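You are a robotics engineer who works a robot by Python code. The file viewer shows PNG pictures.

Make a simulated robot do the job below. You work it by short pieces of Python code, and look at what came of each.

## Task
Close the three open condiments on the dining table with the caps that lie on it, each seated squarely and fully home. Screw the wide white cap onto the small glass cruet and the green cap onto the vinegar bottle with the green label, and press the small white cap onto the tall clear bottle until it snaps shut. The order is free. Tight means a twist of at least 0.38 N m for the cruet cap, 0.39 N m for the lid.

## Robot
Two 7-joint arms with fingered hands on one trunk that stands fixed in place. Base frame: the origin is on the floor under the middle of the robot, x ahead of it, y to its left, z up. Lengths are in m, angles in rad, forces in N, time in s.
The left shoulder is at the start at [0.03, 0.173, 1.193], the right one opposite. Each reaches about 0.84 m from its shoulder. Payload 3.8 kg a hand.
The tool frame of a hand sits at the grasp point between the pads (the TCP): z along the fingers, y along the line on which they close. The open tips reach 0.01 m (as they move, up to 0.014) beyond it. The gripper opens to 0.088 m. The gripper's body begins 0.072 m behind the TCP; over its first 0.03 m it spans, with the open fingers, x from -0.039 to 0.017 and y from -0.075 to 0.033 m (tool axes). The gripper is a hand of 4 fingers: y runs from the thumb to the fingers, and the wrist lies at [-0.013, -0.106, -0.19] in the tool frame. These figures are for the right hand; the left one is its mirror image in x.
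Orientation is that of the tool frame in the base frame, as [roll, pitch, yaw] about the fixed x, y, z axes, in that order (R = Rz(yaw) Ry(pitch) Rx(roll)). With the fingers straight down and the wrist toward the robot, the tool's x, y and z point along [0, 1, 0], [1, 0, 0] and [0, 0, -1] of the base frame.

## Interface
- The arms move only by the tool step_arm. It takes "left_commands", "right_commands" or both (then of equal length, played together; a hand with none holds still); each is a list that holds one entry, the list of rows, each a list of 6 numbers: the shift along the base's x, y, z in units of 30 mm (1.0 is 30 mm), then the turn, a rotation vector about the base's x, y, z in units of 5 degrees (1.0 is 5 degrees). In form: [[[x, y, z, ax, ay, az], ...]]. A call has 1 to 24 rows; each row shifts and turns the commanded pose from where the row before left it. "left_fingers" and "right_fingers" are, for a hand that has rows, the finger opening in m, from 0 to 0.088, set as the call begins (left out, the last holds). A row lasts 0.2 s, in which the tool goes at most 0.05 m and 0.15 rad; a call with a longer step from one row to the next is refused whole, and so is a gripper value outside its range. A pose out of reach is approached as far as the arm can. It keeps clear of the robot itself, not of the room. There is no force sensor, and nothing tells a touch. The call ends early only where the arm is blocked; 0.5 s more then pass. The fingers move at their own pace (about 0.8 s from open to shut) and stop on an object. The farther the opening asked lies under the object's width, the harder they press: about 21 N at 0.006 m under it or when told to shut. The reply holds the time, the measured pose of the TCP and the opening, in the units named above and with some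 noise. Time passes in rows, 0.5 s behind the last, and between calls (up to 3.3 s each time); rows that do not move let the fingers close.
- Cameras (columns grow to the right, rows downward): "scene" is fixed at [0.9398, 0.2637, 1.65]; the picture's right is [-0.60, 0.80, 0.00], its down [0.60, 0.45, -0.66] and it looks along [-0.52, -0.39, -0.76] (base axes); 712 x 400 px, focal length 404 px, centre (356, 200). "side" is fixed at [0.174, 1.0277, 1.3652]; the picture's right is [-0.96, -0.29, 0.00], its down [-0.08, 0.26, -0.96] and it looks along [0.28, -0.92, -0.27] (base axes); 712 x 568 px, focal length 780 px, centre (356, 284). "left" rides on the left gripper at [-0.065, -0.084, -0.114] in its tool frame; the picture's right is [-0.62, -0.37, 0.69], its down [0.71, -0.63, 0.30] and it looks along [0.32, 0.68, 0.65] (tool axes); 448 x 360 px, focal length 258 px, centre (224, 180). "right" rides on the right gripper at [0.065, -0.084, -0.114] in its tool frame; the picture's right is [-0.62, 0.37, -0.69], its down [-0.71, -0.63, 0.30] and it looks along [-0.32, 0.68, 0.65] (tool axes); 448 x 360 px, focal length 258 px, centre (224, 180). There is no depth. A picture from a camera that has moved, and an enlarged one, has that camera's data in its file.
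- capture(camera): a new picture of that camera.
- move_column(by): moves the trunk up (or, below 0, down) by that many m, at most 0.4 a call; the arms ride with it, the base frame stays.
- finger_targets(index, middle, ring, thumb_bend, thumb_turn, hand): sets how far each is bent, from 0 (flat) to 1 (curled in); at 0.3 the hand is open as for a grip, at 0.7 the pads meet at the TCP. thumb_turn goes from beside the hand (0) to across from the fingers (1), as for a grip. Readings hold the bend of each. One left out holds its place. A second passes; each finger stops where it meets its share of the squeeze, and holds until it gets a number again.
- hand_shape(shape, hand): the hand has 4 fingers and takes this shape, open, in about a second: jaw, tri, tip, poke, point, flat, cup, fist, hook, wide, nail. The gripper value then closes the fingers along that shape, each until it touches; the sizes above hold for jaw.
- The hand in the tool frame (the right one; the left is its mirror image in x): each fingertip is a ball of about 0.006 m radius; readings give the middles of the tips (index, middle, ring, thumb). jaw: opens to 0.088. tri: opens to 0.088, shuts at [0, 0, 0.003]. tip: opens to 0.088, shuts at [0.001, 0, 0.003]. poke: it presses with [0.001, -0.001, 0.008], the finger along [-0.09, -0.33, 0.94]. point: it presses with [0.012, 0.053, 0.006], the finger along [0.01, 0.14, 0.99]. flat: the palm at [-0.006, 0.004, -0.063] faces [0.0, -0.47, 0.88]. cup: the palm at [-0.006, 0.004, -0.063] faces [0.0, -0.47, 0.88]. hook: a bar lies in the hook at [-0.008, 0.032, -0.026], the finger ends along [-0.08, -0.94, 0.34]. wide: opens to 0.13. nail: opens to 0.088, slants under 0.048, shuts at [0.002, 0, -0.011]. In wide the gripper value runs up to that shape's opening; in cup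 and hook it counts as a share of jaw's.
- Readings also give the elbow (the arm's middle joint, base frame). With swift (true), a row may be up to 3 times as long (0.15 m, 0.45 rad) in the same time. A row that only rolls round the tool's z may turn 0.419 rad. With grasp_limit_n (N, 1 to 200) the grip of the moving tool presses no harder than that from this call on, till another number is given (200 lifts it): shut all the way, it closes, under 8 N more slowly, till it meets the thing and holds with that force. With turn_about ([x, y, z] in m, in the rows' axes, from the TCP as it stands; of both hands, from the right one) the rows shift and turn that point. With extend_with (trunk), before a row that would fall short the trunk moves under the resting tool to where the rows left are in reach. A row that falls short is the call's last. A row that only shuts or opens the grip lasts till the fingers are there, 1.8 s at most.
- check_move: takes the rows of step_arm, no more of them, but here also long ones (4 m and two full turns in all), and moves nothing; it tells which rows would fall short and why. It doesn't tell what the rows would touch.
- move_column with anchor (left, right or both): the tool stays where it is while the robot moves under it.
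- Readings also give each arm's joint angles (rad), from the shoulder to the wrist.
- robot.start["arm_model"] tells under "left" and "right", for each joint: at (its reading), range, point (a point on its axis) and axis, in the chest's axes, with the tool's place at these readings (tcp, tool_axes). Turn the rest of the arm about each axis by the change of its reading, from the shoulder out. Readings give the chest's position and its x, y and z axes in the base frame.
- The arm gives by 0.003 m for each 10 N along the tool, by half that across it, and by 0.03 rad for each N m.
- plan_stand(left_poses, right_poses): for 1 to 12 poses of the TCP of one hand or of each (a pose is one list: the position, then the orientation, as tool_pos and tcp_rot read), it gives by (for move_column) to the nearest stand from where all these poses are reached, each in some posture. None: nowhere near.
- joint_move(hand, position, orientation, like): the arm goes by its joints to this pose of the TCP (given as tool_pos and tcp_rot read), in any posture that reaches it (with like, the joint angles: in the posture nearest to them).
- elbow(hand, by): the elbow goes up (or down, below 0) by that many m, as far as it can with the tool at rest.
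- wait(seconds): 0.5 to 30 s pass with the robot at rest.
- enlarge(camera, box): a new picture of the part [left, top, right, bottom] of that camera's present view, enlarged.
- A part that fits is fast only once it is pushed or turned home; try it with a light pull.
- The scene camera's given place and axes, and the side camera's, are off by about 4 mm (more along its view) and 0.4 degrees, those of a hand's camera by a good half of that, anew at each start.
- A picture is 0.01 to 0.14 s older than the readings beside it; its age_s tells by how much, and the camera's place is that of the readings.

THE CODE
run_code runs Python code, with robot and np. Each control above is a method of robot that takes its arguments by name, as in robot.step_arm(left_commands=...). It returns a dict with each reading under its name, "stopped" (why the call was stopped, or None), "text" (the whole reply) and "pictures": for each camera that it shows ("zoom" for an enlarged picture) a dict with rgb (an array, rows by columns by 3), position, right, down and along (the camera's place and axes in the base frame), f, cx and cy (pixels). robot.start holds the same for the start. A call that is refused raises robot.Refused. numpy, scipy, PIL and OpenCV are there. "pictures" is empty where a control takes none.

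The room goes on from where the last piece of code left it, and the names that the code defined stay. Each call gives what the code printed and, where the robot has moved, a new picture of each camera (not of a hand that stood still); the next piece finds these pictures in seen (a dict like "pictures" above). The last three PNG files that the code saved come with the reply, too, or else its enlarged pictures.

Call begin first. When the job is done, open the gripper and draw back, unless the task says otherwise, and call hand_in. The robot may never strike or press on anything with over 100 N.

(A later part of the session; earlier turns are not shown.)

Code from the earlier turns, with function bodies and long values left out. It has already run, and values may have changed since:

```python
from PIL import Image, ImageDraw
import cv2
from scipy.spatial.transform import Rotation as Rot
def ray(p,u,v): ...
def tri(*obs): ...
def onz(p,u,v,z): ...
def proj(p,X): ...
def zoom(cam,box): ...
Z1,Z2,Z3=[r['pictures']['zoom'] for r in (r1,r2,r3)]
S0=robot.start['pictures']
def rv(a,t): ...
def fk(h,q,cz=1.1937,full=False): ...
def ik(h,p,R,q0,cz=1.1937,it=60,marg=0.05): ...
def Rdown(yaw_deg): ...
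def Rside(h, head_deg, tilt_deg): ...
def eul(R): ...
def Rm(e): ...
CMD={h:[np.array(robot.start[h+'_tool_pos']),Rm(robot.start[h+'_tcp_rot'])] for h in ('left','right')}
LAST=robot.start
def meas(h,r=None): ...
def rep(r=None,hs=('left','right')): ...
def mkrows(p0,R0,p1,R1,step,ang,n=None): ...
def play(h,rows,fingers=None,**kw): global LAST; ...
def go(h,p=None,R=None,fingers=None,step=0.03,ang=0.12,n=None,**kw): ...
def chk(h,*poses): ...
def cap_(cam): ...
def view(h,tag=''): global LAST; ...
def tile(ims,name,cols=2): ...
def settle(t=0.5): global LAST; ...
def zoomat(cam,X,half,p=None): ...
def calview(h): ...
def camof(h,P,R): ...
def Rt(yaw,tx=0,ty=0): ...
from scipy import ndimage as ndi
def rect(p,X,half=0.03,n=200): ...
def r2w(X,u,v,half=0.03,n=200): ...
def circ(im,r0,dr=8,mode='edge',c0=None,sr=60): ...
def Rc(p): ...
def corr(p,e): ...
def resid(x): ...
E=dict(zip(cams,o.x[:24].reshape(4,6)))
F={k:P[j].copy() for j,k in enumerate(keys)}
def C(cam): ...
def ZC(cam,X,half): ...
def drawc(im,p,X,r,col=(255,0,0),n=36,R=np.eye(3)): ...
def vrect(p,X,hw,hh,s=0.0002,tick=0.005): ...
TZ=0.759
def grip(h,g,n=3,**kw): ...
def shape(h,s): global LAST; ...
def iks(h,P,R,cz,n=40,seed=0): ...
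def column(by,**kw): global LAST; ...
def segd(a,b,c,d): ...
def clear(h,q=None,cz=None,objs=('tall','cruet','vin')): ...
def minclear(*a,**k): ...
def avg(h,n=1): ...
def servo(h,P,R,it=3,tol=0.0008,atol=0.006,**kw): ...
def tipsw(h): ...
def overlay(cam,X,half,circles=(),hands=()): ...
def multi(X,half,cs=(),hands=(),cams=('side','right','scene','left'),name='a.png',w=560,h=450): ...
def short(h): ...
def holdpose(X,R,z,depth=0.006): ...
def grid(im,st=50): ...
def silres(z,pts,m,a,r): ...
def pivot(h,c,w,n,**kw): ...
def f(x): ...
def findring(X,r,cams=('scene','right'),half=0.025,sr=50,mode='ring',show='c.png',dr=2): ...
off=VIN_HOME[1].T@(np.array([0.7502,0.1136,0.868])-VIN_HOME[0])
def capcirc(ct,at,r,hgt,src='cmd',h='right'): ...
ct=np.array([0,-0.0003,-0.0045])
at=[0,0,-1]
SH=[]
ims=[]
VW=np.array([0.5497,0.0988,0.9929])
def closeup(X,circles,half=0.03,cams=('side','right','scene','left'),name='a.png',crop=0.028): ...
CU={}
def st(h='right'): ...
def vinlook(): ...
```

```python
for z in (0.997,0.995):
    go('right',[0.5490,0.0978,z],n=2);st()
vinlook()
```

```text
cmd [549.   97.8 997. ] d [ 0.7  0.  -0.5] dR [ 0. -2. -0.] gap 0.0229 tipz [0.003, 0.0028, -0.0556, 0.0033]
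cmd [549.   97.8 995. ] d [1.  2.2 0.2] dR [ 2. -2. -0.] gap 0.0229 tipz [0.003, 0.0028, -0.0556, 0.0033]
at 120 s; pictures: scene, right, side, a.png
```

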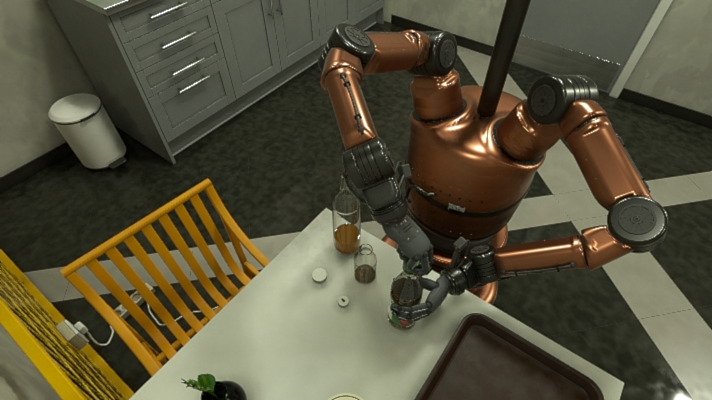

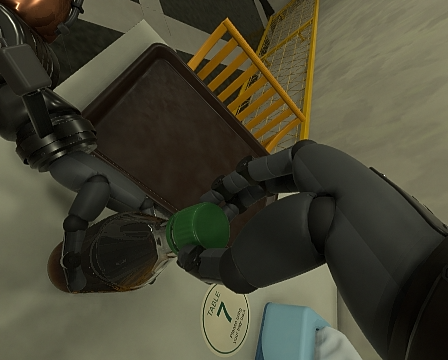

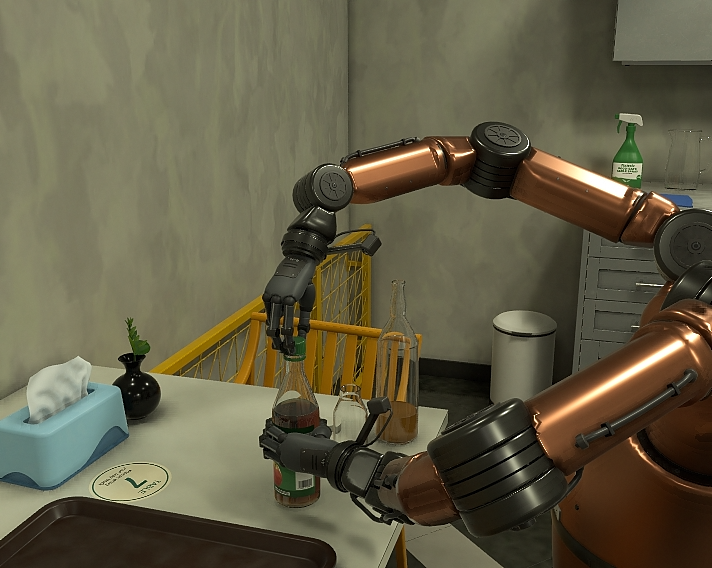

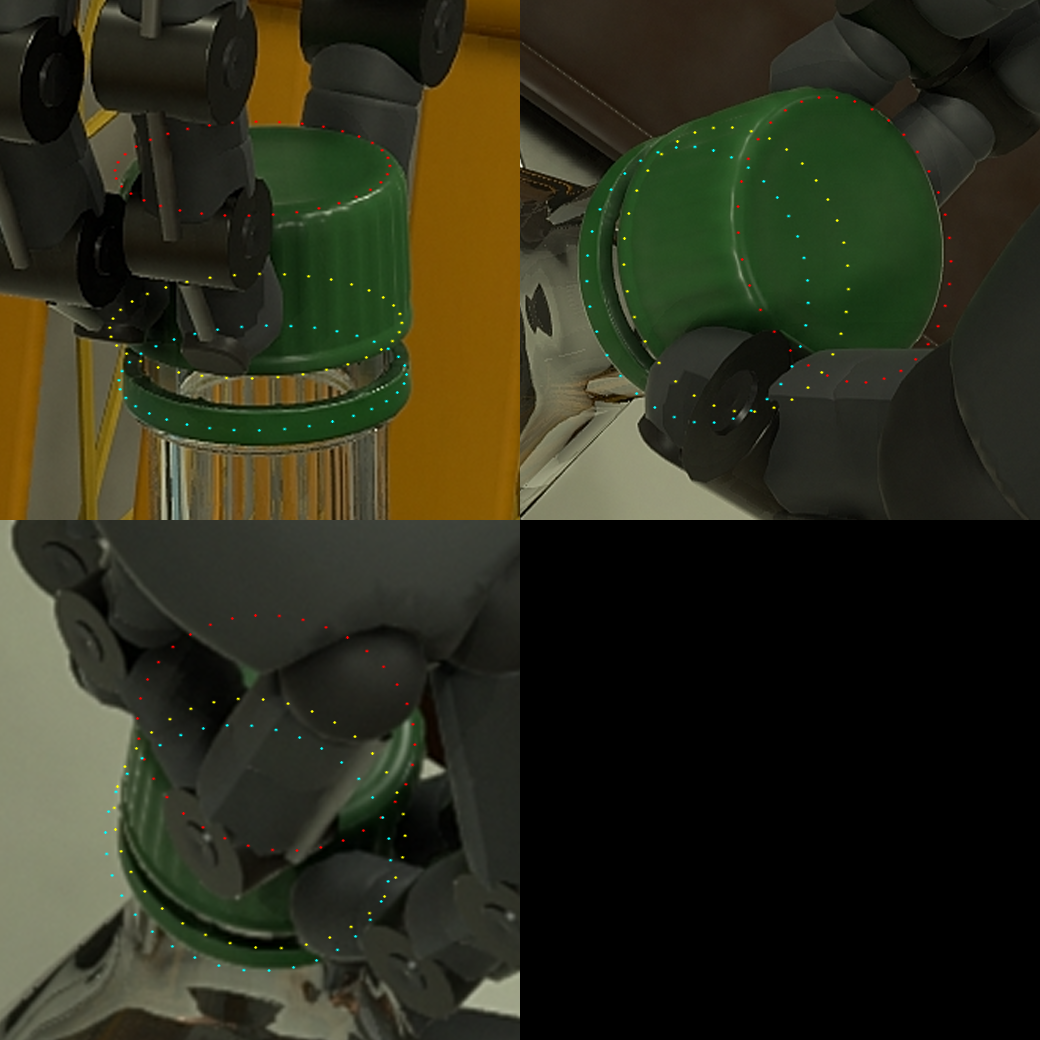

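```python
YAW=80
def turnrows(y0,y1,c0,c1,dstep=5):
    n=int(np.ceil(abs(y1-y0)/dstep));return mkrows(np.array(c0),np.eye(3),np.array(c1),Rot.from_euler('z',y1-y0,degrees=True).as_matrix(),9,9,n)
def turn(y1,dz=0,dstep=5,**kw):
    global YAW
    play('right',turnrows(YAW,y1,CMD['right'][0],CMD['right'][0]+[0,0,dz],dstep),**kw);YAW=y1;print('yaw',YAW,end=' ');st()
print(robot.check_move(right_commands=[turnrows(80,-50,[0,0,0],[0,0,0],10)])['text'])
go('right',[0.5493,0.0978,0.9935],n=2);st()
turn(40,-0.0003);turn(0,-0.0003);vinlook();st('left')
```

```text
every row is in reach
right fingertips at the last pose, as now bent (base frame): [[0.566, 0.09, 0.991], [0.555, 0.081, 0.991], [0.531, 0.088, 1.049], [0.537, 0.114, 0.991]]
cmd [549.3  97.8 993.5] d [ 0.3  0.7 -0.9] dR [ 4. -4.  1.] gap 0.0228 tipz [0.003, 0.0028, -0.0556, 0.0033]
yaw 40 cmd [549.3  97.8 993.2] d [1.2 0.2 1.1] dR [ 5. -0.  2.] gap 0.0228 tipz [0.003, 0.0028, -0.0556, 0.0033]
yaw 0 cmd [549.3  97.8 992.9] d [1.4 0.5 0.9] dR [ 4. -1.  5.] gap 0.023 tipz [0.003, 0.0028, -0.0556, 0.0033]
cmd [556.2  81.  866.3] d [ 1.6  0.9 -0.1] dR [ 4.  2. -3.] gap 0.0488 tipz [0.0031, 0.0025, -0.0012, 0.0021]
at 125 s; pictures: scene, right, side, a.png
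```

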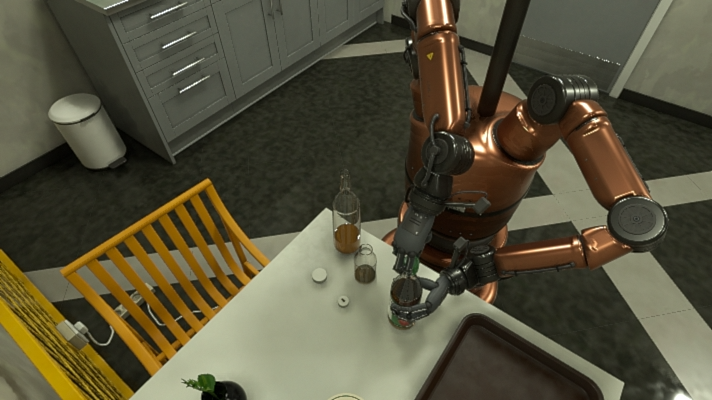

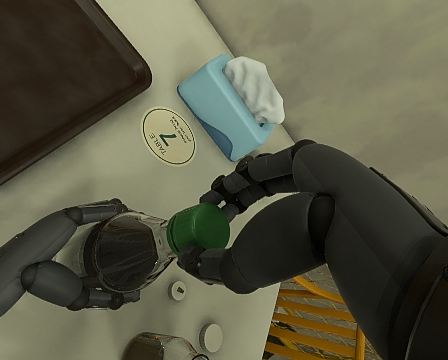

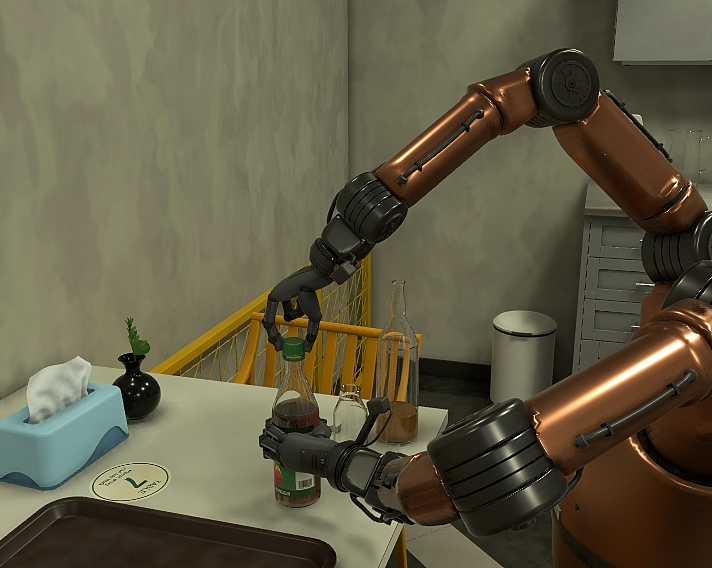

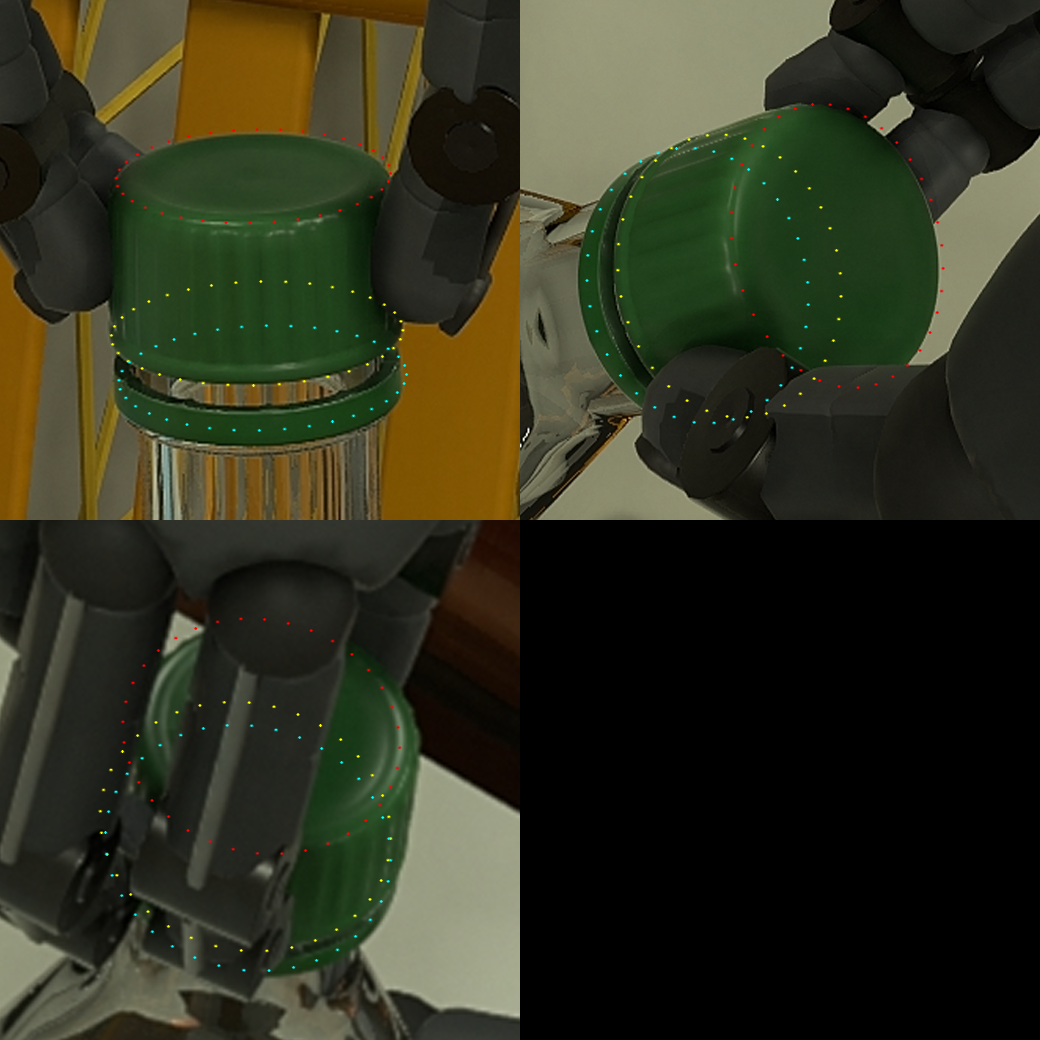

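```python
def gapprofile(X=None,name=None):
    X=VW-[0,0,0.012] if X is None else X
    z=ZC('side',X,0.03);return vrect(z,X,0.024,0.022,0.0001,0.002)
GP=[gapprofile()]
turn(-50,-0.0005);GP.append(gapprofile())
grip('right',0.05);st();GP.append(gapprofile())
turn(85,0,dstep=8);GP.append(gapprofile())
tile(GP,'a.png',2)
```

```text
yaw -50 cmd [549.3  97.8 992.4] d [-1.5  1.8  1.3] dR [0. 0. 3.] gap 0.0231 tipz [0.003, 0.0028, -0.0556, 0.0017]
right gap 0.0503 bend [0.47, 0.47, 0.95, 0.47, 1.0] tips [[0.0063, 0.0306, 0.0029], [-0.0066, 0.0307, 0.002], [-0.0207, -0.0059, -0.0474], [0.0007, -0.0315, 0.0035]]
cmd [549.3  97.8 992.4] d [-1.1  1.5  0.9] dR [2. 2. 3.] gap 0.0503 tipz [0.0029, 0.002, -0.0474, 0.0035]
yaw 85 cmd [549.3  97.8 992.4] d [ 0.1  1.2 -0.2] dR [3. 1. 6.] gap 0.0503 tipz [0.0029, 0.002, -0.0474, 0.0035]
at 132 s; pictures: scene, right, side, a.png
```

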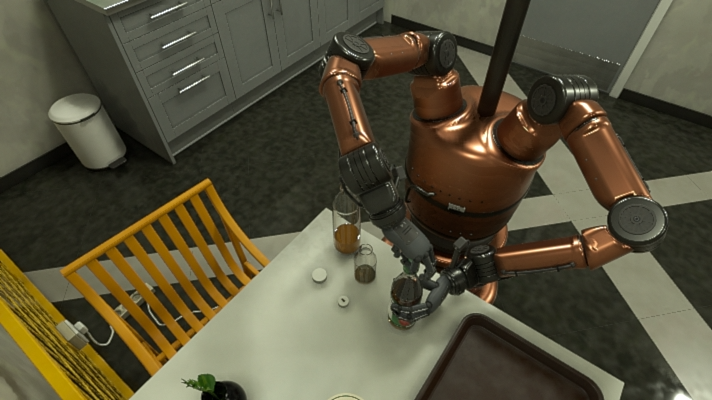

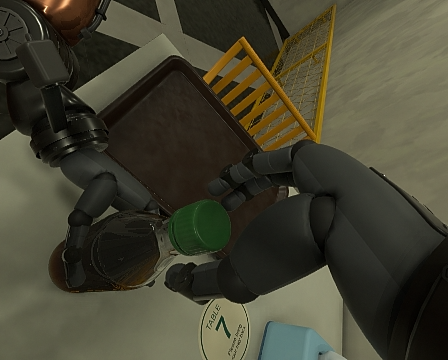

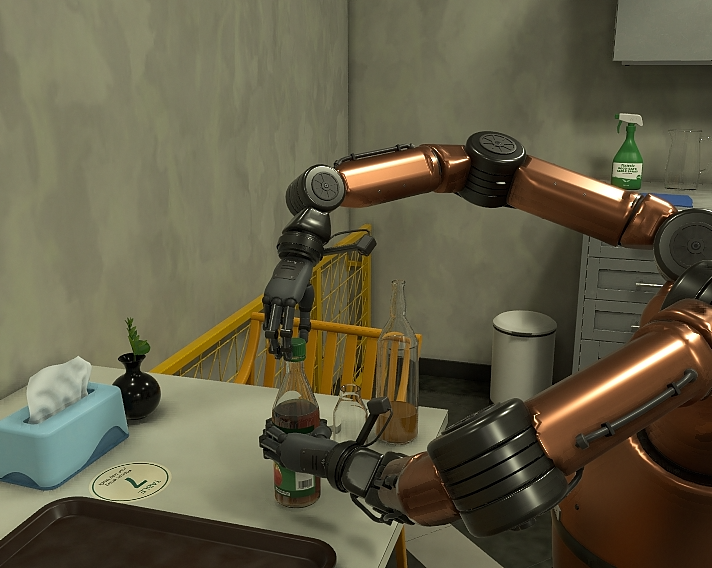

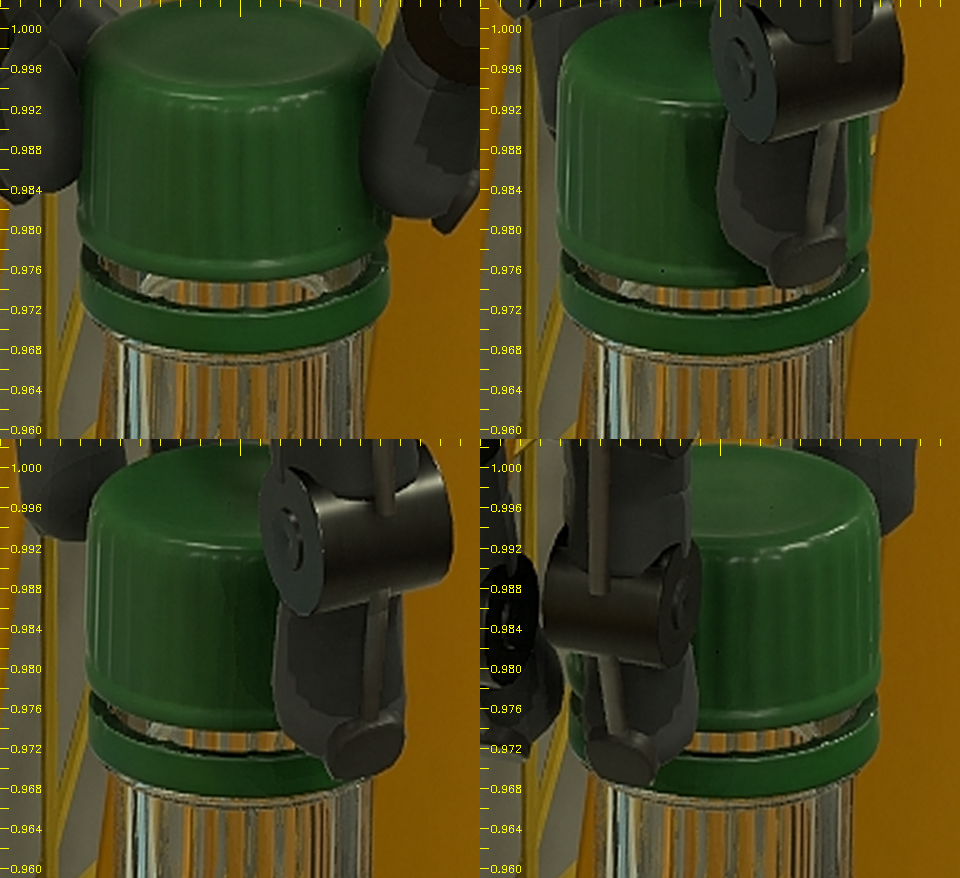

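```python
def ribs(r=0.0155,z0=0.0,z1=0.009,t0=-65,t1=10,h='right'):
    p,R=meas(h);z=ZC(h,p,0.022);th=np.radians(np.arange(t0,t1,0.25));zz=np.linspace(z0,z1,24)
    Pt=np.stack([r*np.cos(th)[None]+0*zz[:,None],r*np.sin(th)[None]+0*zz[:,None],zz[:,None]+0*th[None]],-1)
    uv=proj(z,p+Pt@R.T).astype(np.float32)-.5;im=cv2.remap(np.ascontiguousarray(z['rgb']),uv[...,0],uv[...,1],cv2.INTER_CUBIC).astype(float).mean(2)
    im=ndi.gaussian_filter(im,(3,2));im=im/ndi.gaussian_filter(im,(3,16))-1
    return im
def ribshow(L,name='b.png'):
    o=np.concatenate([np.r_[(x/ (x.std()*5)+0.5).clip(0,1)*255,np.zeros((2,x.shape[1]))] for x in L]).astype(np.uint8)
    Image.fromarray(cv2.resize(o,None,fx=2,fy=1.5)).save(name)
go('right',[0.5495,0.098,0.9915],n=2)
grip('right',0.0,n=4,grasp_limit_n=200);st()
L=[ribs()];b0=cap_('left')['rgb']
for y in (60,35,10,-15,-40):
    turn(y,-0.0002);L.append(ribs())
ribshow(L);st('left')
b1=cap_('left')['rgb'];tile([gapprofile(),b0,b1],'a.png',3)
```

```text
right gap 0.0223 bend [0.59, 0.61, 1.0, 0.58, 1.0] tips [[0.0078, 0.0167, 0.0034], [-0.0082, 0.0161, 0.003], [-0.0213, -0.0049, -0.0523], [-0.0008, -0.02, 0.0019]]
cmd [549.5  98.  991.5] d [ 0.7  1.8 -1.2] dR [3. 2. 2.] gap 0.0223 tipz [0.0034, 0.003, -0.0523, 0.0019]
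yaw 60 cmd [549.5  98.  991.3] d [1.9 1.3 0.8] dR [ 2. -5.  2.] gap 0.0221 tipz [0.0034, 0.003, -0.0545, 0.0019]
yaw 35 cmd [549.5  98.  991.1] d [ 0.2  1.2 -0.8] dR [ 6.  2. -3.] gap 0.0207 tipz [0.0029, 0.003, -0.0545, 0.0029]
yaw 10 cmd [549.5  98.  990.9] d [ 0.2  1.1 -0.6] dR [ 5.  1. -0.] gap 0.0206 tipz [0.0029, 0.003, -0.0545, 0.0018]
yaw -15 cmd [549.5  98.  990.7] d [-0.   1.5 -0.6] dR [3. 1. 0.] gap 0.0205 tipz [0.0029, 0.003, -0.0545, 0.0018]
yaw -40 cmd [549.5  98.  990.5] d [ 0.7  0.9 -0.2] dR [-2.  1.  7.] gap 0.0197 tipz [0.0029, 0.004, -0.0545, 0.0024]
cmd [556.2  81.  866.3] d [1.4 0.9 0.7] dR [ 4.  0. -4.] gap 0.0484 tipz [0.0031, 0.0025, -0.0005, 0.002]
at 143 s; pictures: scene, right, side, b.png, a.png
```

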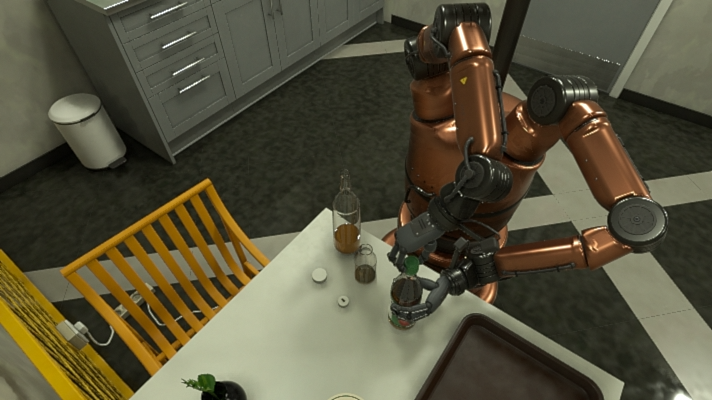

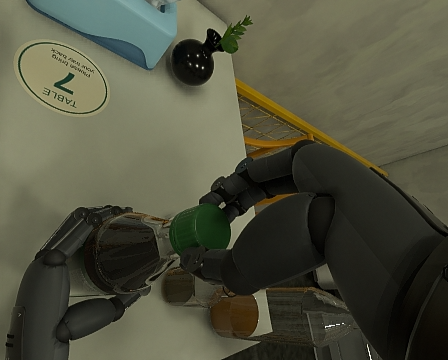

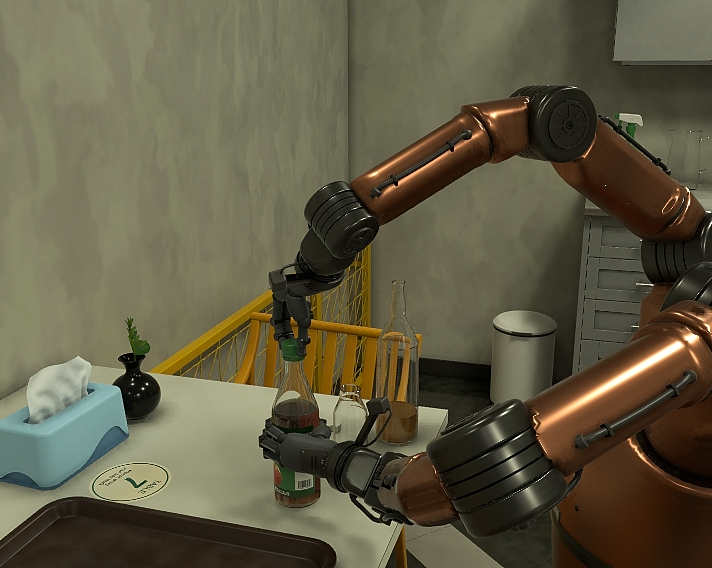

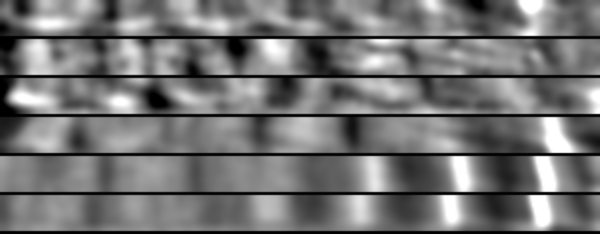

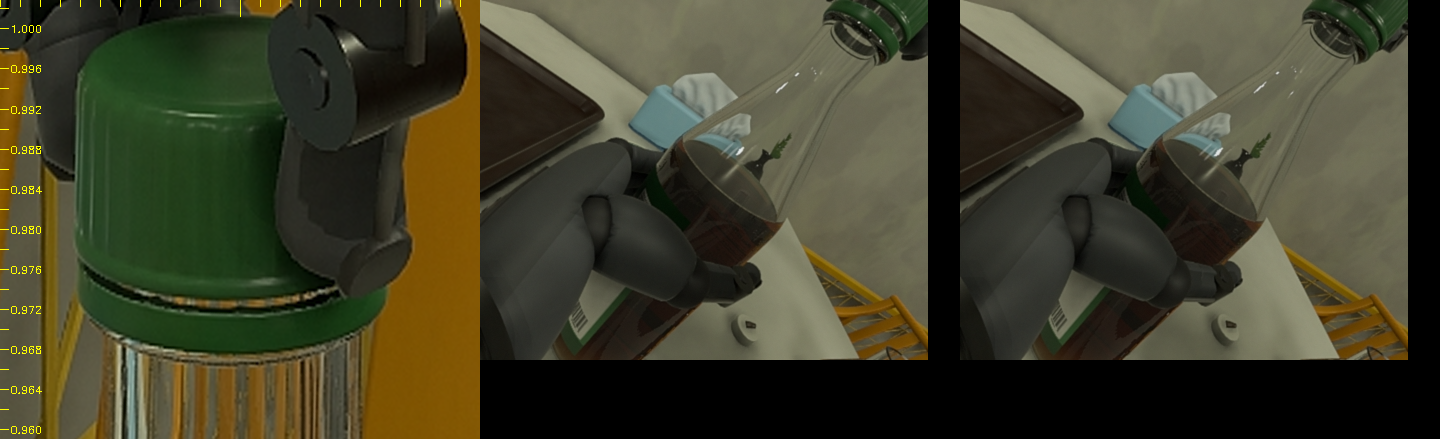

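```python
print(LAST['right_fingertips'])
grip('right',0.05);turn(25,0,dstep=8)
def lz(box): return zoom('left',box)['rgb'].astype(np.float32).mean(2)
def shift(a,b):
    M=np.eye(2,3,dtype=np.float32)
    try: cv2.findTransformECC(ndi.gaussian_filter(a,2),ndi.gaussian_filter(b,2),M,cv2.MOTION_TRANSLATION,(3,60,1e-5))
    except Exception: return np.array([np.nan]*2)
    return M[:,2].copy()
BG=[340,250,448,340];LB=[80,290,140,345]
def sideribs(X,r,dz0,dz1,t0=-60,t1=60):
    z=ZC('side',X,0.03);d=z['position']-X;a0=np.arctan2(d[1],d[0]);th=a0+np.radians(np.arange(t0,t1,0.4));zz=np.linspace(dz1,dz0,30)
    Pt=X+np.stack([r*np.cos(th)[None]+0*zz[:,None],r*np.sin(th)[None]+0*zz[:,None],zz[:,None]+0*th[None]],-1)
    uv=proj(z,Pt).astype(np.float32)-.5;im=cv2.remap(np.ascontiguousarray(z['rgb']),uv[...,0],uv[...,1],cv2.INTER_CUBIC).astype(float).mean(2)
    im=ndi.gaussian_filter(im,(4,2));return (im/ndi.gaussian_filter(im,(4,12))-1).clip(-.06,.06)
go('right',[0.5495,0.098,0.9905],n=2)
bg0,lb0=lz(BG),lz(LB)
grip('right',0.0,n=4);st()
L=[];L2=[]
def mon():
    L.append(ribs());L2.append(sideribs(VW,0.0155,-0.012,-0.003));print('    bg',shift(bg0,lz(BG)).round(1),'label',shift(lb0,lz(LB)).round(1),'Ldr',(Rot.from_matrix(meas('left')[1]@CMD['left'][1].T).as_rotvec()*1000).round(0),[t[:2] for t in np.array(LAST['right_fingertips'])[[0,1,3]].tolist()])
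mon()
for y in range(21,-24,-4):
    turn(y,-0.00003,dstep=2);mon()
ribshow(L);ribshow(L2,'c.png');tile([gapprofile()],'a.png',1)
```

```text
[[0.0068, 0.0172, 0.0029], [-0.0075, 0.0169, 0.004], [-0.021, -0.0034, -0.0545], [-0.0012, -0.0184, 0.0024]]
right gap 0.0496 bend [0.47, 0.47, 0.95, 0.49, 1.0] tips [[0.007, 0.0306, 0.0038], [-0.0069, 0.0314, 0.0024], [-0.0215, -0.0061, -0.0467], [-0.0004, -0.0323, 0.0019]]
yaw 25 cmd [549.5  98.  990.5] d [0.8 0.9 1.3] dR [ 1. -4.  4.] gap 0.0496 tipz [0.0038, 0.0024, -0.0467, 0.0019]
right gap 0.0211 bend [0.6, 0.61, 1.0, 0.57, 1.0] tips [[0.0074, 0.0171, 0.0036], [-0.007, 0.0157, 0.0033], [-0.0213, -0.0065, -0.0526], [-0.0002, -0.0202, 0.0021]]
cmd [549.5  98.  990.5] d [0.7 0.8 1.2] dR [ 1. -1. -2.] gap 0.0211 tipz [0.0036, 0.0033, -0.0526, 0.0021]
    bg [0.5 0.9] label [-0.9  0.3] Ldr [5. 0. 1.] [[0.0074, 0.0171], [-0.007, 0.0157], [-0.0002, -0.0202]]
yaw 21 cmd [549.5  98.  990.5] d [0.7 0.9 1.4] dR [ 1. -1. -2.] gap 0.0198 tipz [0.0026, 0.0033, -0.0555, 0.0022]
    bg [0.6 1.1] label [-1.5  0.3] Ldr [5. 0. 1.] [[0.0078, 0.0152], [-0.007, 0.0157], [-0.0016, -0.0194]]
yaw 17 cmd [549.5  98.  990.4] d [0.4 1.  1.5] dR [ 2. -3.  2.] gap 0.0198 tipz [0.0026, 0.0033, -0.0555, 0.0018]
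    bg [-0.3 -0.2] label [-3.7 -1.7] Ldr [6. 1. 0.] [[0.0078, 0.0152], [-0.007, 0.0157], [-0.0018, -0.0199]]
yaw 13 cmd [549.5  98.  990.4] d [-0.   1.6  1.8] dR [ 3. -2.  7.] gap 0.0198 tipz [0.0032, 0.0033, -0.0555, 0.0018]
    bg [-3.2 -3.8] label [-4.3 -5.6] Ldr [ 6. -1. -5.] [[0.0094, 0.0159], [-0.007, 0.0157], [-0.0018, -0.0199]]
yaw 9 cmd [549.5  98.  990.4] d [1.5 1.8 0.6] dR [ 2. -1. 10.] gap 0.0198 tipz [0.0032, 0.0033, -0.0555, 0.0018]
    bg [-4.8 -6.1] label [-6.3 -6.4] Ldr [ 5.  1. -7.] [[0.0094, 0.0159], [-0.007, 0.0157], [-0.0018, -0.0199]]
yaw 5 cmd [549.5  98.  990.4] d [-0.5  0.8  0.1] dR [ 3. -1. 14.] gap 0.0199 tipz [0.0032, 0.0033, -0.0555, 0.0018]
    bg [-7.6 -9.4] label [ -7.3 -10.3] Ldr [  6.   1. -10.] [[0.008, 0.016], [-0.007, 0.0157], [-0.0018, -0.0199]]
yaw 1 cmd [549.5  98.  990.3] d [1.4 0.5 2.1] dR [ 3. -1. 11.] gap 0.02 tipz [0.0032, 0.0033, -0.0555, 0.0018]
    bg [ -8.9 -11.6] label [-8.2 -9.8] Ldr [  6.   1. -12.] [[0.008, 0.016], [-0.007, 0.0157], [-0.0018, -0.0199]]
yaw -3 cmd [549.5  98.  990.3] d [0.9 1.3 1.2] dR [ 5. -2. 15.] gap 0.02 tipz [0.0032, 0.0033, -0.0555, 0.0018]
    bg [ -9.9 -13.3] label [ -7.  -12.5] Ldr [  6.   1. -12.] [[0.008, 0.016], [-0.007, 0.0157], [-0.0018, -0.0199]]
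yaw -7 cmd [549.5  98.  990.3] d [0.8 1.3 1.4] dR [ 7. -2. 18.] gap 0.02 tipz [0.0032, 0.0033, -0.0555, 0.0018]
    bg [-11.5 -15. ] label [ -8.7 -14.7] Ldr [  4.   0. -15.] [[0.008, 0.016], [-0.007, 0.0157], [-0.0018, -0.0199]]
yaw -11 cmd [549.5  98.  990.2] d [0.4 1.9 2.8] dR [ 8. -1. 19.] gap 0.02 tipz [0.0024, 0.0033, -0.0555, 0.0018]
    bg [-13.1 -17.1] label [ -9.6 -16.1] Ldr [  4.   4. -17.] [[0.0078, 0.0148], [-0.007, 0.0157], [-0.0018, -0.0199]]
yaw -15 cmd [549.5  98.  990.2] d [-0.2  2.1  1.5] dR [-1.  2. 17.] gap 0.0199 tipz [0.0024, 0.0033, -0.0555, 0.0023]
    bg [-14.8 -18.7] label [-13.1 -19.9] Ldr [  4.   2. -18.] [[0.0078, 0.0148], [-0.007, 0.0157], [-0.0027, -0.0205]]
yaw -19 cmd [549.5  98.  990.2] d [-0.2  2.3  1.4] dR [ 2.  1. 23.] gap 0.0199 tipz [0.0024, 0.0025, -0.0555, 0.0014]
    bg [-14.6 -19.4] label [-16.9 -12.9] Ldr [  8.  -1. -20.] [[0.0078, 0.0148], [-0.0068, 0.0162], [-0.004, -0.0199]]
yaw -23 cmd [549.5  98.  990.1] d [-0.2  2.3  1.5] dR [ 4.  1. 15.] gap 0.0199 tipz [0.0024, 0.0027, -0.0555, 0.0014]
    bg [-10.2 -16.3] label [-6.3 -8. ] Ldr [  8.   2. -18.] [[0.0078, 0.0148], [-0.0084, 0.0149], [-0.004, -0.0199]]
at 160 s; pictures: scene, right, side, b.png, c.png, a.png
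```

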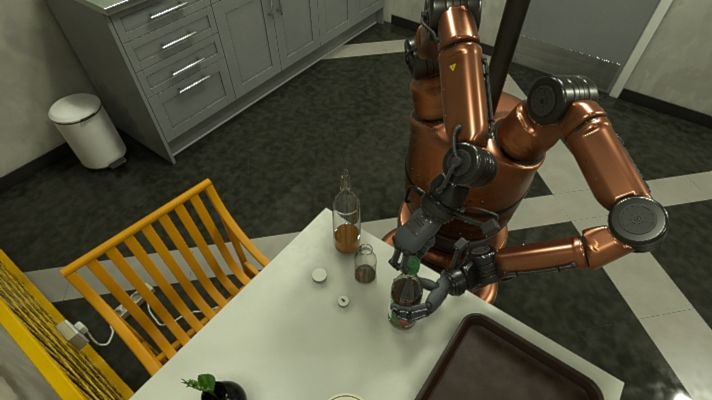

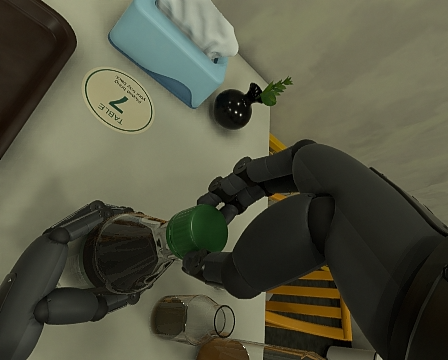

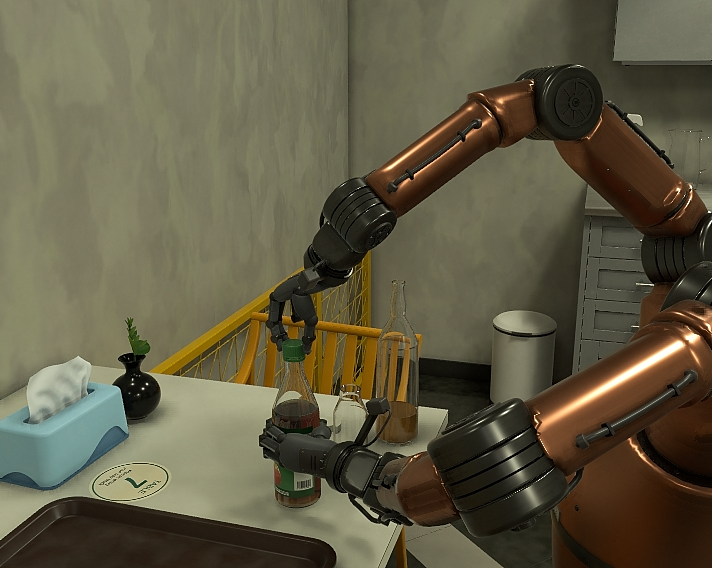

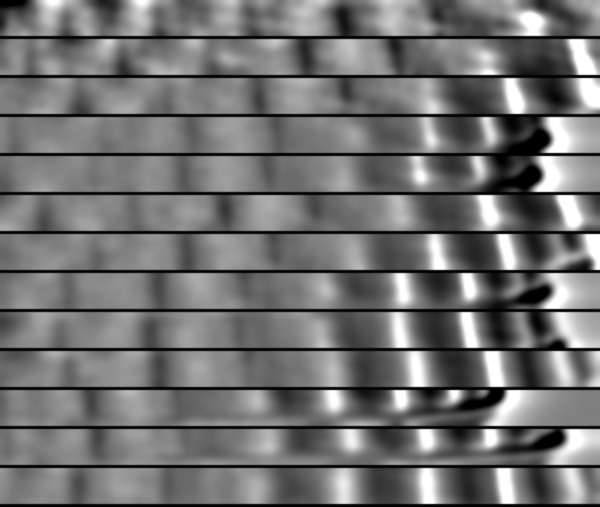

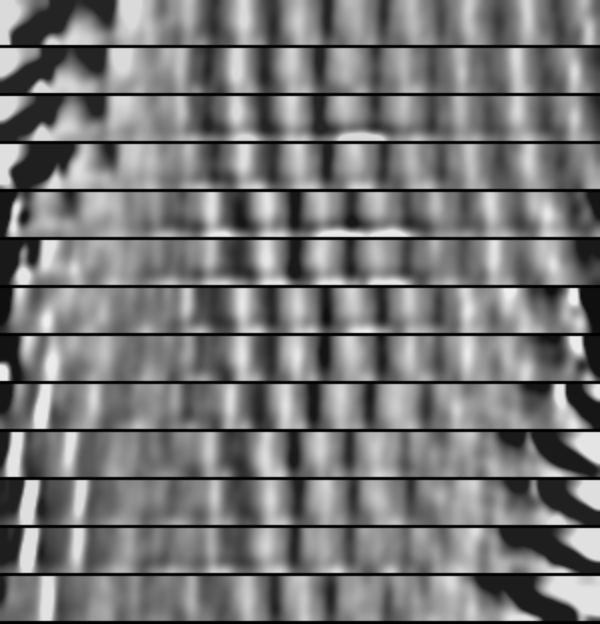

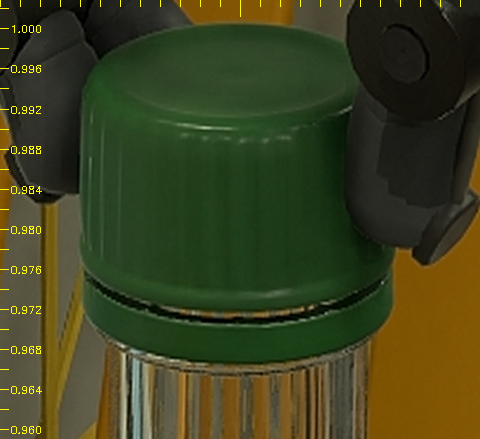

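```python
grip('right',0.055);st();print('bg',shift(bg0,lz(BG)).round(1),'label',shift(lb0,lz(LB)).round(1));st('left')
go('right',CMD['right'][0]+[0,0,0.05],step=0.012);go('right',[0.55,0.0,1.13],Rdown(35))
closeup(VW+[0,0,-0.006],[],cams=('side','left','scene','right'))
```

```text
right gap 0.0536 bend [0.45, 0.45, 0.95, 0.47, 1.0] tips [[0.0087, 0.0322, 0.0025], [-0.0072, 0.0332, 0.0033], [-0.0215, -0.0061, -0.046], [-0.0007, -0.0349, 0.0014]]
cmd [549.5  98.  990.1] d [ 0.4  0.8 -0. ] dR [2. 2. 1.] gap 0.0536 tipz [0.0025, 0.0033, -0.046, 0.0014]
bg [-0.7 -0.7] label [-5.8 -3.8]
cmd [556.2  81.  866.3] d [ 0.7  1.8 -0. ] dR [ 5.  0. -3.] gap 0.0489 tipz [0.0023, 0.0028, 0.0001, 0.003]
at 165 s; pictures: scene, right, side, a.png
```

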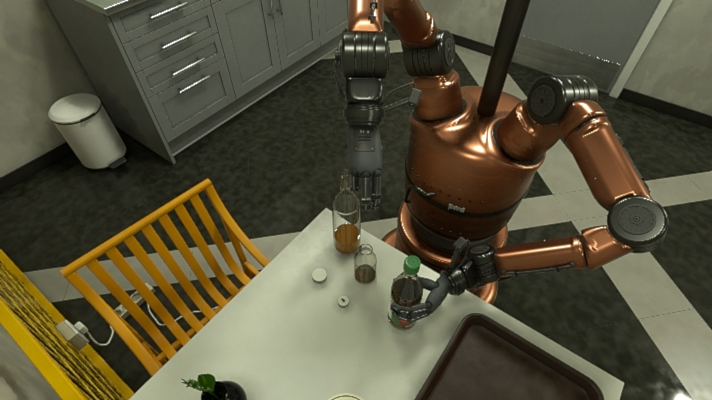

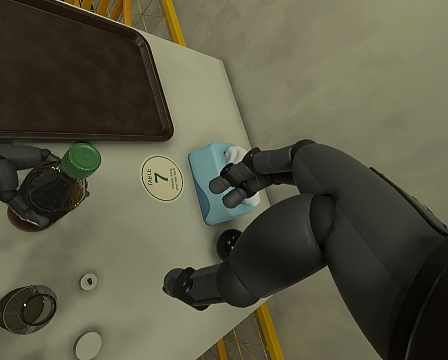

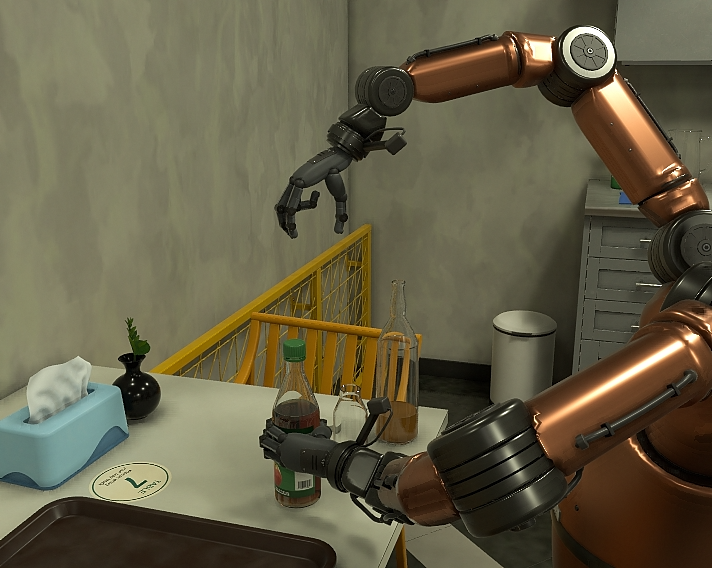

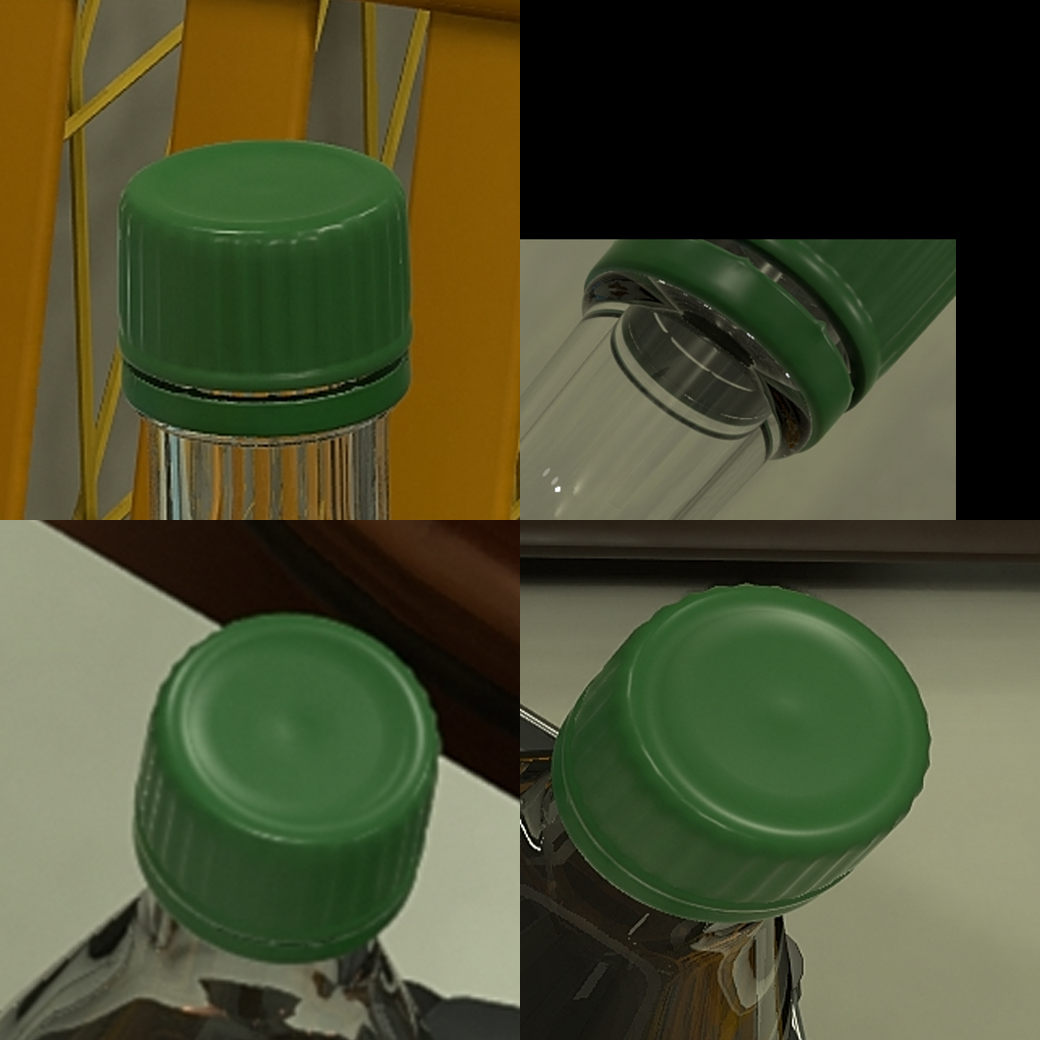

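```python
RH=Rside('left',-52,2);PH=np.r_[F['vin'][:2],0.868]-RH@off
chk('left',(CMD['left'][0]+[0,0,0.012],CMD['left'][1]),(PH+[0,0,0.012],RH),(PH,RH))
go('left',CMD['left'][0]+[0,0,0.013],step=0.003);go('left',PH+[0,0,0.012],RH,step=0.01);go('left',PH+[0,0,-0.001],step=0.003);rep(hs=['left'])
z=zoom('side',[90,320,230,510]);tile([Z3['rgb'][:,200:520],z['rgb'][:,200:520]],'a.png')
```

```text
every row is in reach
left fingertips at the last pose, as now bent (base frame): [[0.779, 0.127, 0.871], [0.779, 0.127, 0.857], [0.777, 0.13, 0.843], [0.732, 0.091, 0.867]]
left p [0.7542 0.1108 0.8673] dp(mm) [1.7 1.3 1. ] dR(mrad) [-0.5  2.  -1.6] gap 0.0475 q [0.588, 1.632, 0.855, 1.042, -0.986, -0.534, 1.023] cz 1.0937 stop None
at 173 s; pictures: scene, left, side, a.png
```

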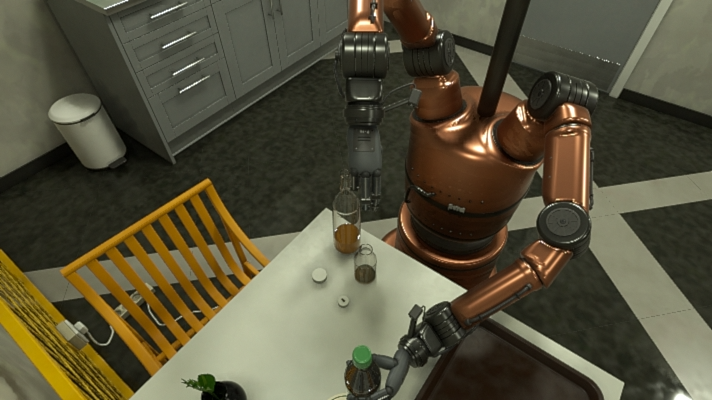

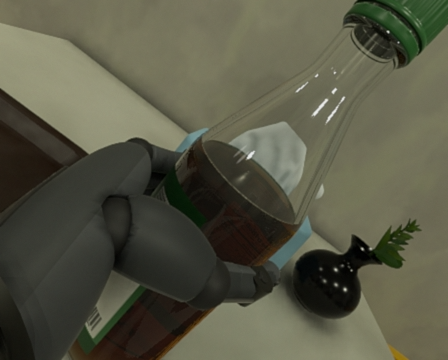

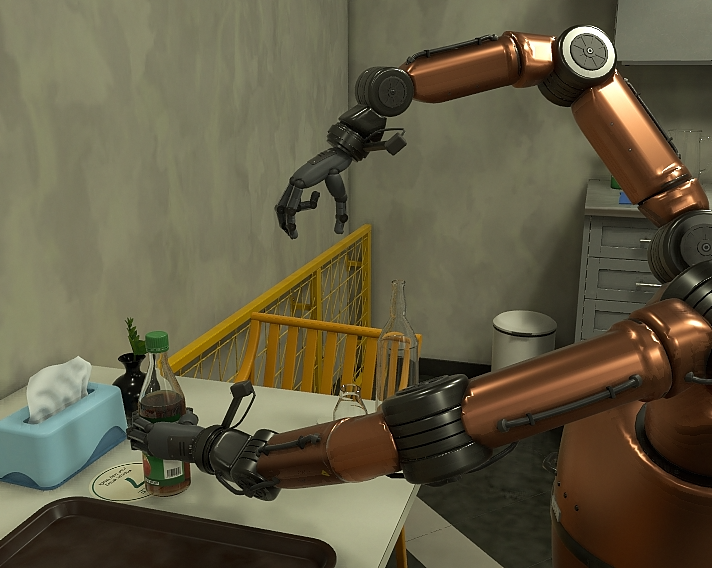

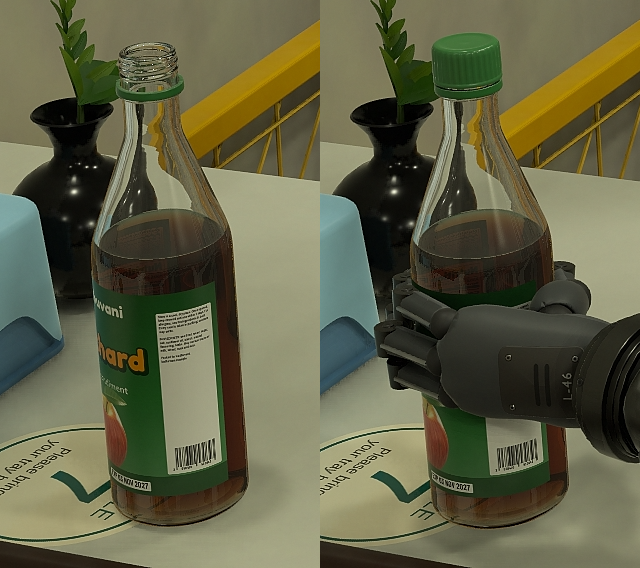

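```python
grip('left',0.0,grasp_limit_n=5);grip('left',0.075);grip('left',0.105,grasp_limit_n=200)
go('left',CMD['left'][0]-RH[:,2]*0.10+[0,0,0.01],step=0.012);rep(hs=['left'])
K=F['cruet'];RK=Rside('left',-68,12);PK=holdpose(K,RK,0.825,0.018);preK=PK-RK[:,2]*0.085
print(PK,preK)
chk('left',([0.58,0.17,0.88],RK),(preK,RK),(PK,RK))
q=LAST['left_joint angles']
for P in ([0.58,0.17,0.88],preK,PK,np.r_[0.55,0.10,0]+PK-np.r_[K[:2],0]):
    q,e=ik('left',np.array(P),RK,q,LAST['chest position'][2]);pts=fk('left',q,LAST['chest position'][2],True)[2];print(round(e,4),q.round(2),pts[3],pts[5])
print('chair',tri((corr(S0['scene'],E['scene']),62,270),(corr(S0['side'],E['side']),252,316)),tri((corr(S0['scene'],E['scene']),208,183),(corr(S0['side'],E['side']),422,338)))
```

```text
left gap 0.0558 bend [0.46, 0.44, 0.48, 0.44, 0.99] tips [[-0.005, 0.0329, 0.003], [0.009, 0.035, 0.0036], [0.0236, 0.0307, -0.0004], [0.0002, -0.0328, 0.0026]]
left gap 0.0755 bend [0.35, 0.38, 0.4, 0.35, 0.98] tips [[-0.0048, 0.0453, 0.0034], [0.0085, 0.0408, 0.0025], [0.0226, 0.0405, 0.0004], [0.0001, -0.0412, 0.0044]]
left gap 0.1045 bend [0.25, 0.25, 0.23, 0.03, 1.0] tips [[-0.0047, 0.0576, -0.0039], [0.0092, 0.0575, -0.0007], [0.0239, 0.0593, -0.005], [0.0001, -0.0594, -0.0037]]
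left p [0.6916 0.1884 0.8785] dp(mm) [ 0.6  0.2 -1.3] dR(mrad) [ 4.7  1.9 -4.5] gap 0.1045 q [0.857, 1.461, 0.826, 1.396, -1.007, -0.597, 1.002] cz 1.0937 stop None
[ 0.5173 -0.0476  0.8213] [0.4862 0.0295 0.8389]
every row is in reach
left fingertips at the last pose, as now bent (base frame): [[0.571, -0.023, 0.826], [0.571, -0.022, 0.812], [0.569, -0.015, 0.799], [0.462, -0.066, 0.821]]
0.0001 [ 1.04  1.24  0.78  1.79 -1.23 -0.48  1.06] [0.2097 0.4428 1.0809] [0.4112 0.3049 0.9072]
0.0 [ 0.87  1.4   0.6   2.12 -0.77 -0.92  0.44] [0.253  0.4018 1.0373] [0.3174 0.1644 0.8661]
0.0 [ 0.67  1.57  0.64  1.93 -0.64 -0.95  0.37] [0.2959 0.3368 1.0059] [0.3485 0.0873 0.8484]
0.0 [ 0.92  1.42  0.68  1.82 -0.97 -0.66  0.7 ] [0.2429 0.409  1.0289] [0.3878 0.2186 0.8484]
chair (array([ 0.9563, -0.6529,  0.7589]), [0.0063, 0.0063]) (array([ 0.5259, -0.6091,  0.7547]), [0.0044, 0.0044])
at 179 s; pictures: scene, left, side
```

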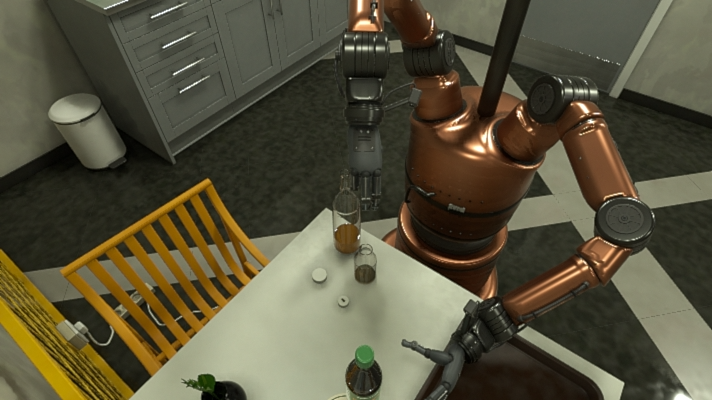

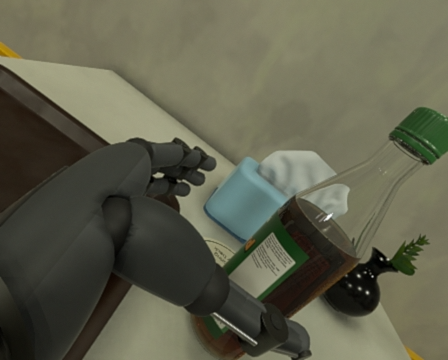

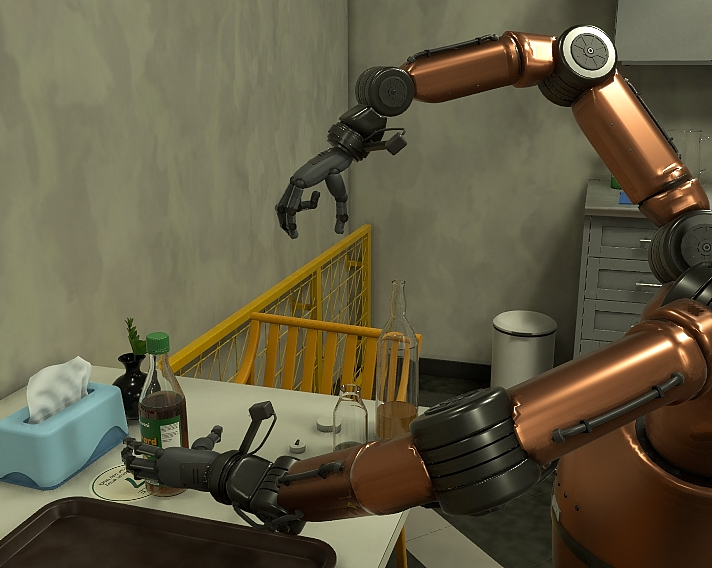

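```python
RK=Rside('left',-68,14);PK=holdpose(K,RK,0.826,0.018);preK=PK-RK[:,2]*0.08
go('left',[0.58,0.17,0.885],RK,fingers=0.078,step=0.02);go('left',preK,step=0.02);rep(hs=['left'])
cs=[(K,0.015),(np.r_[K[:2],TZ],0.026),(np.r_[K[:2],0.835],0.027)]
multi(np.r_[K[:2],0.83]+[0,0.03,0],0.11,cs,['left'])
```

```text
left p [0.4889 0.0257 0.8404] dp(mm) [ 0.7  1.2 -0.6] dR(mrad) [ 2.2  1.  -0.2] gap 0.0784 q [0.81, 1.36, 0.578, 2.124, -0.702, -0.942, 0.442] cz 1.0937 stop None
at 183 s; pictures: scene, left, side, a.png
```

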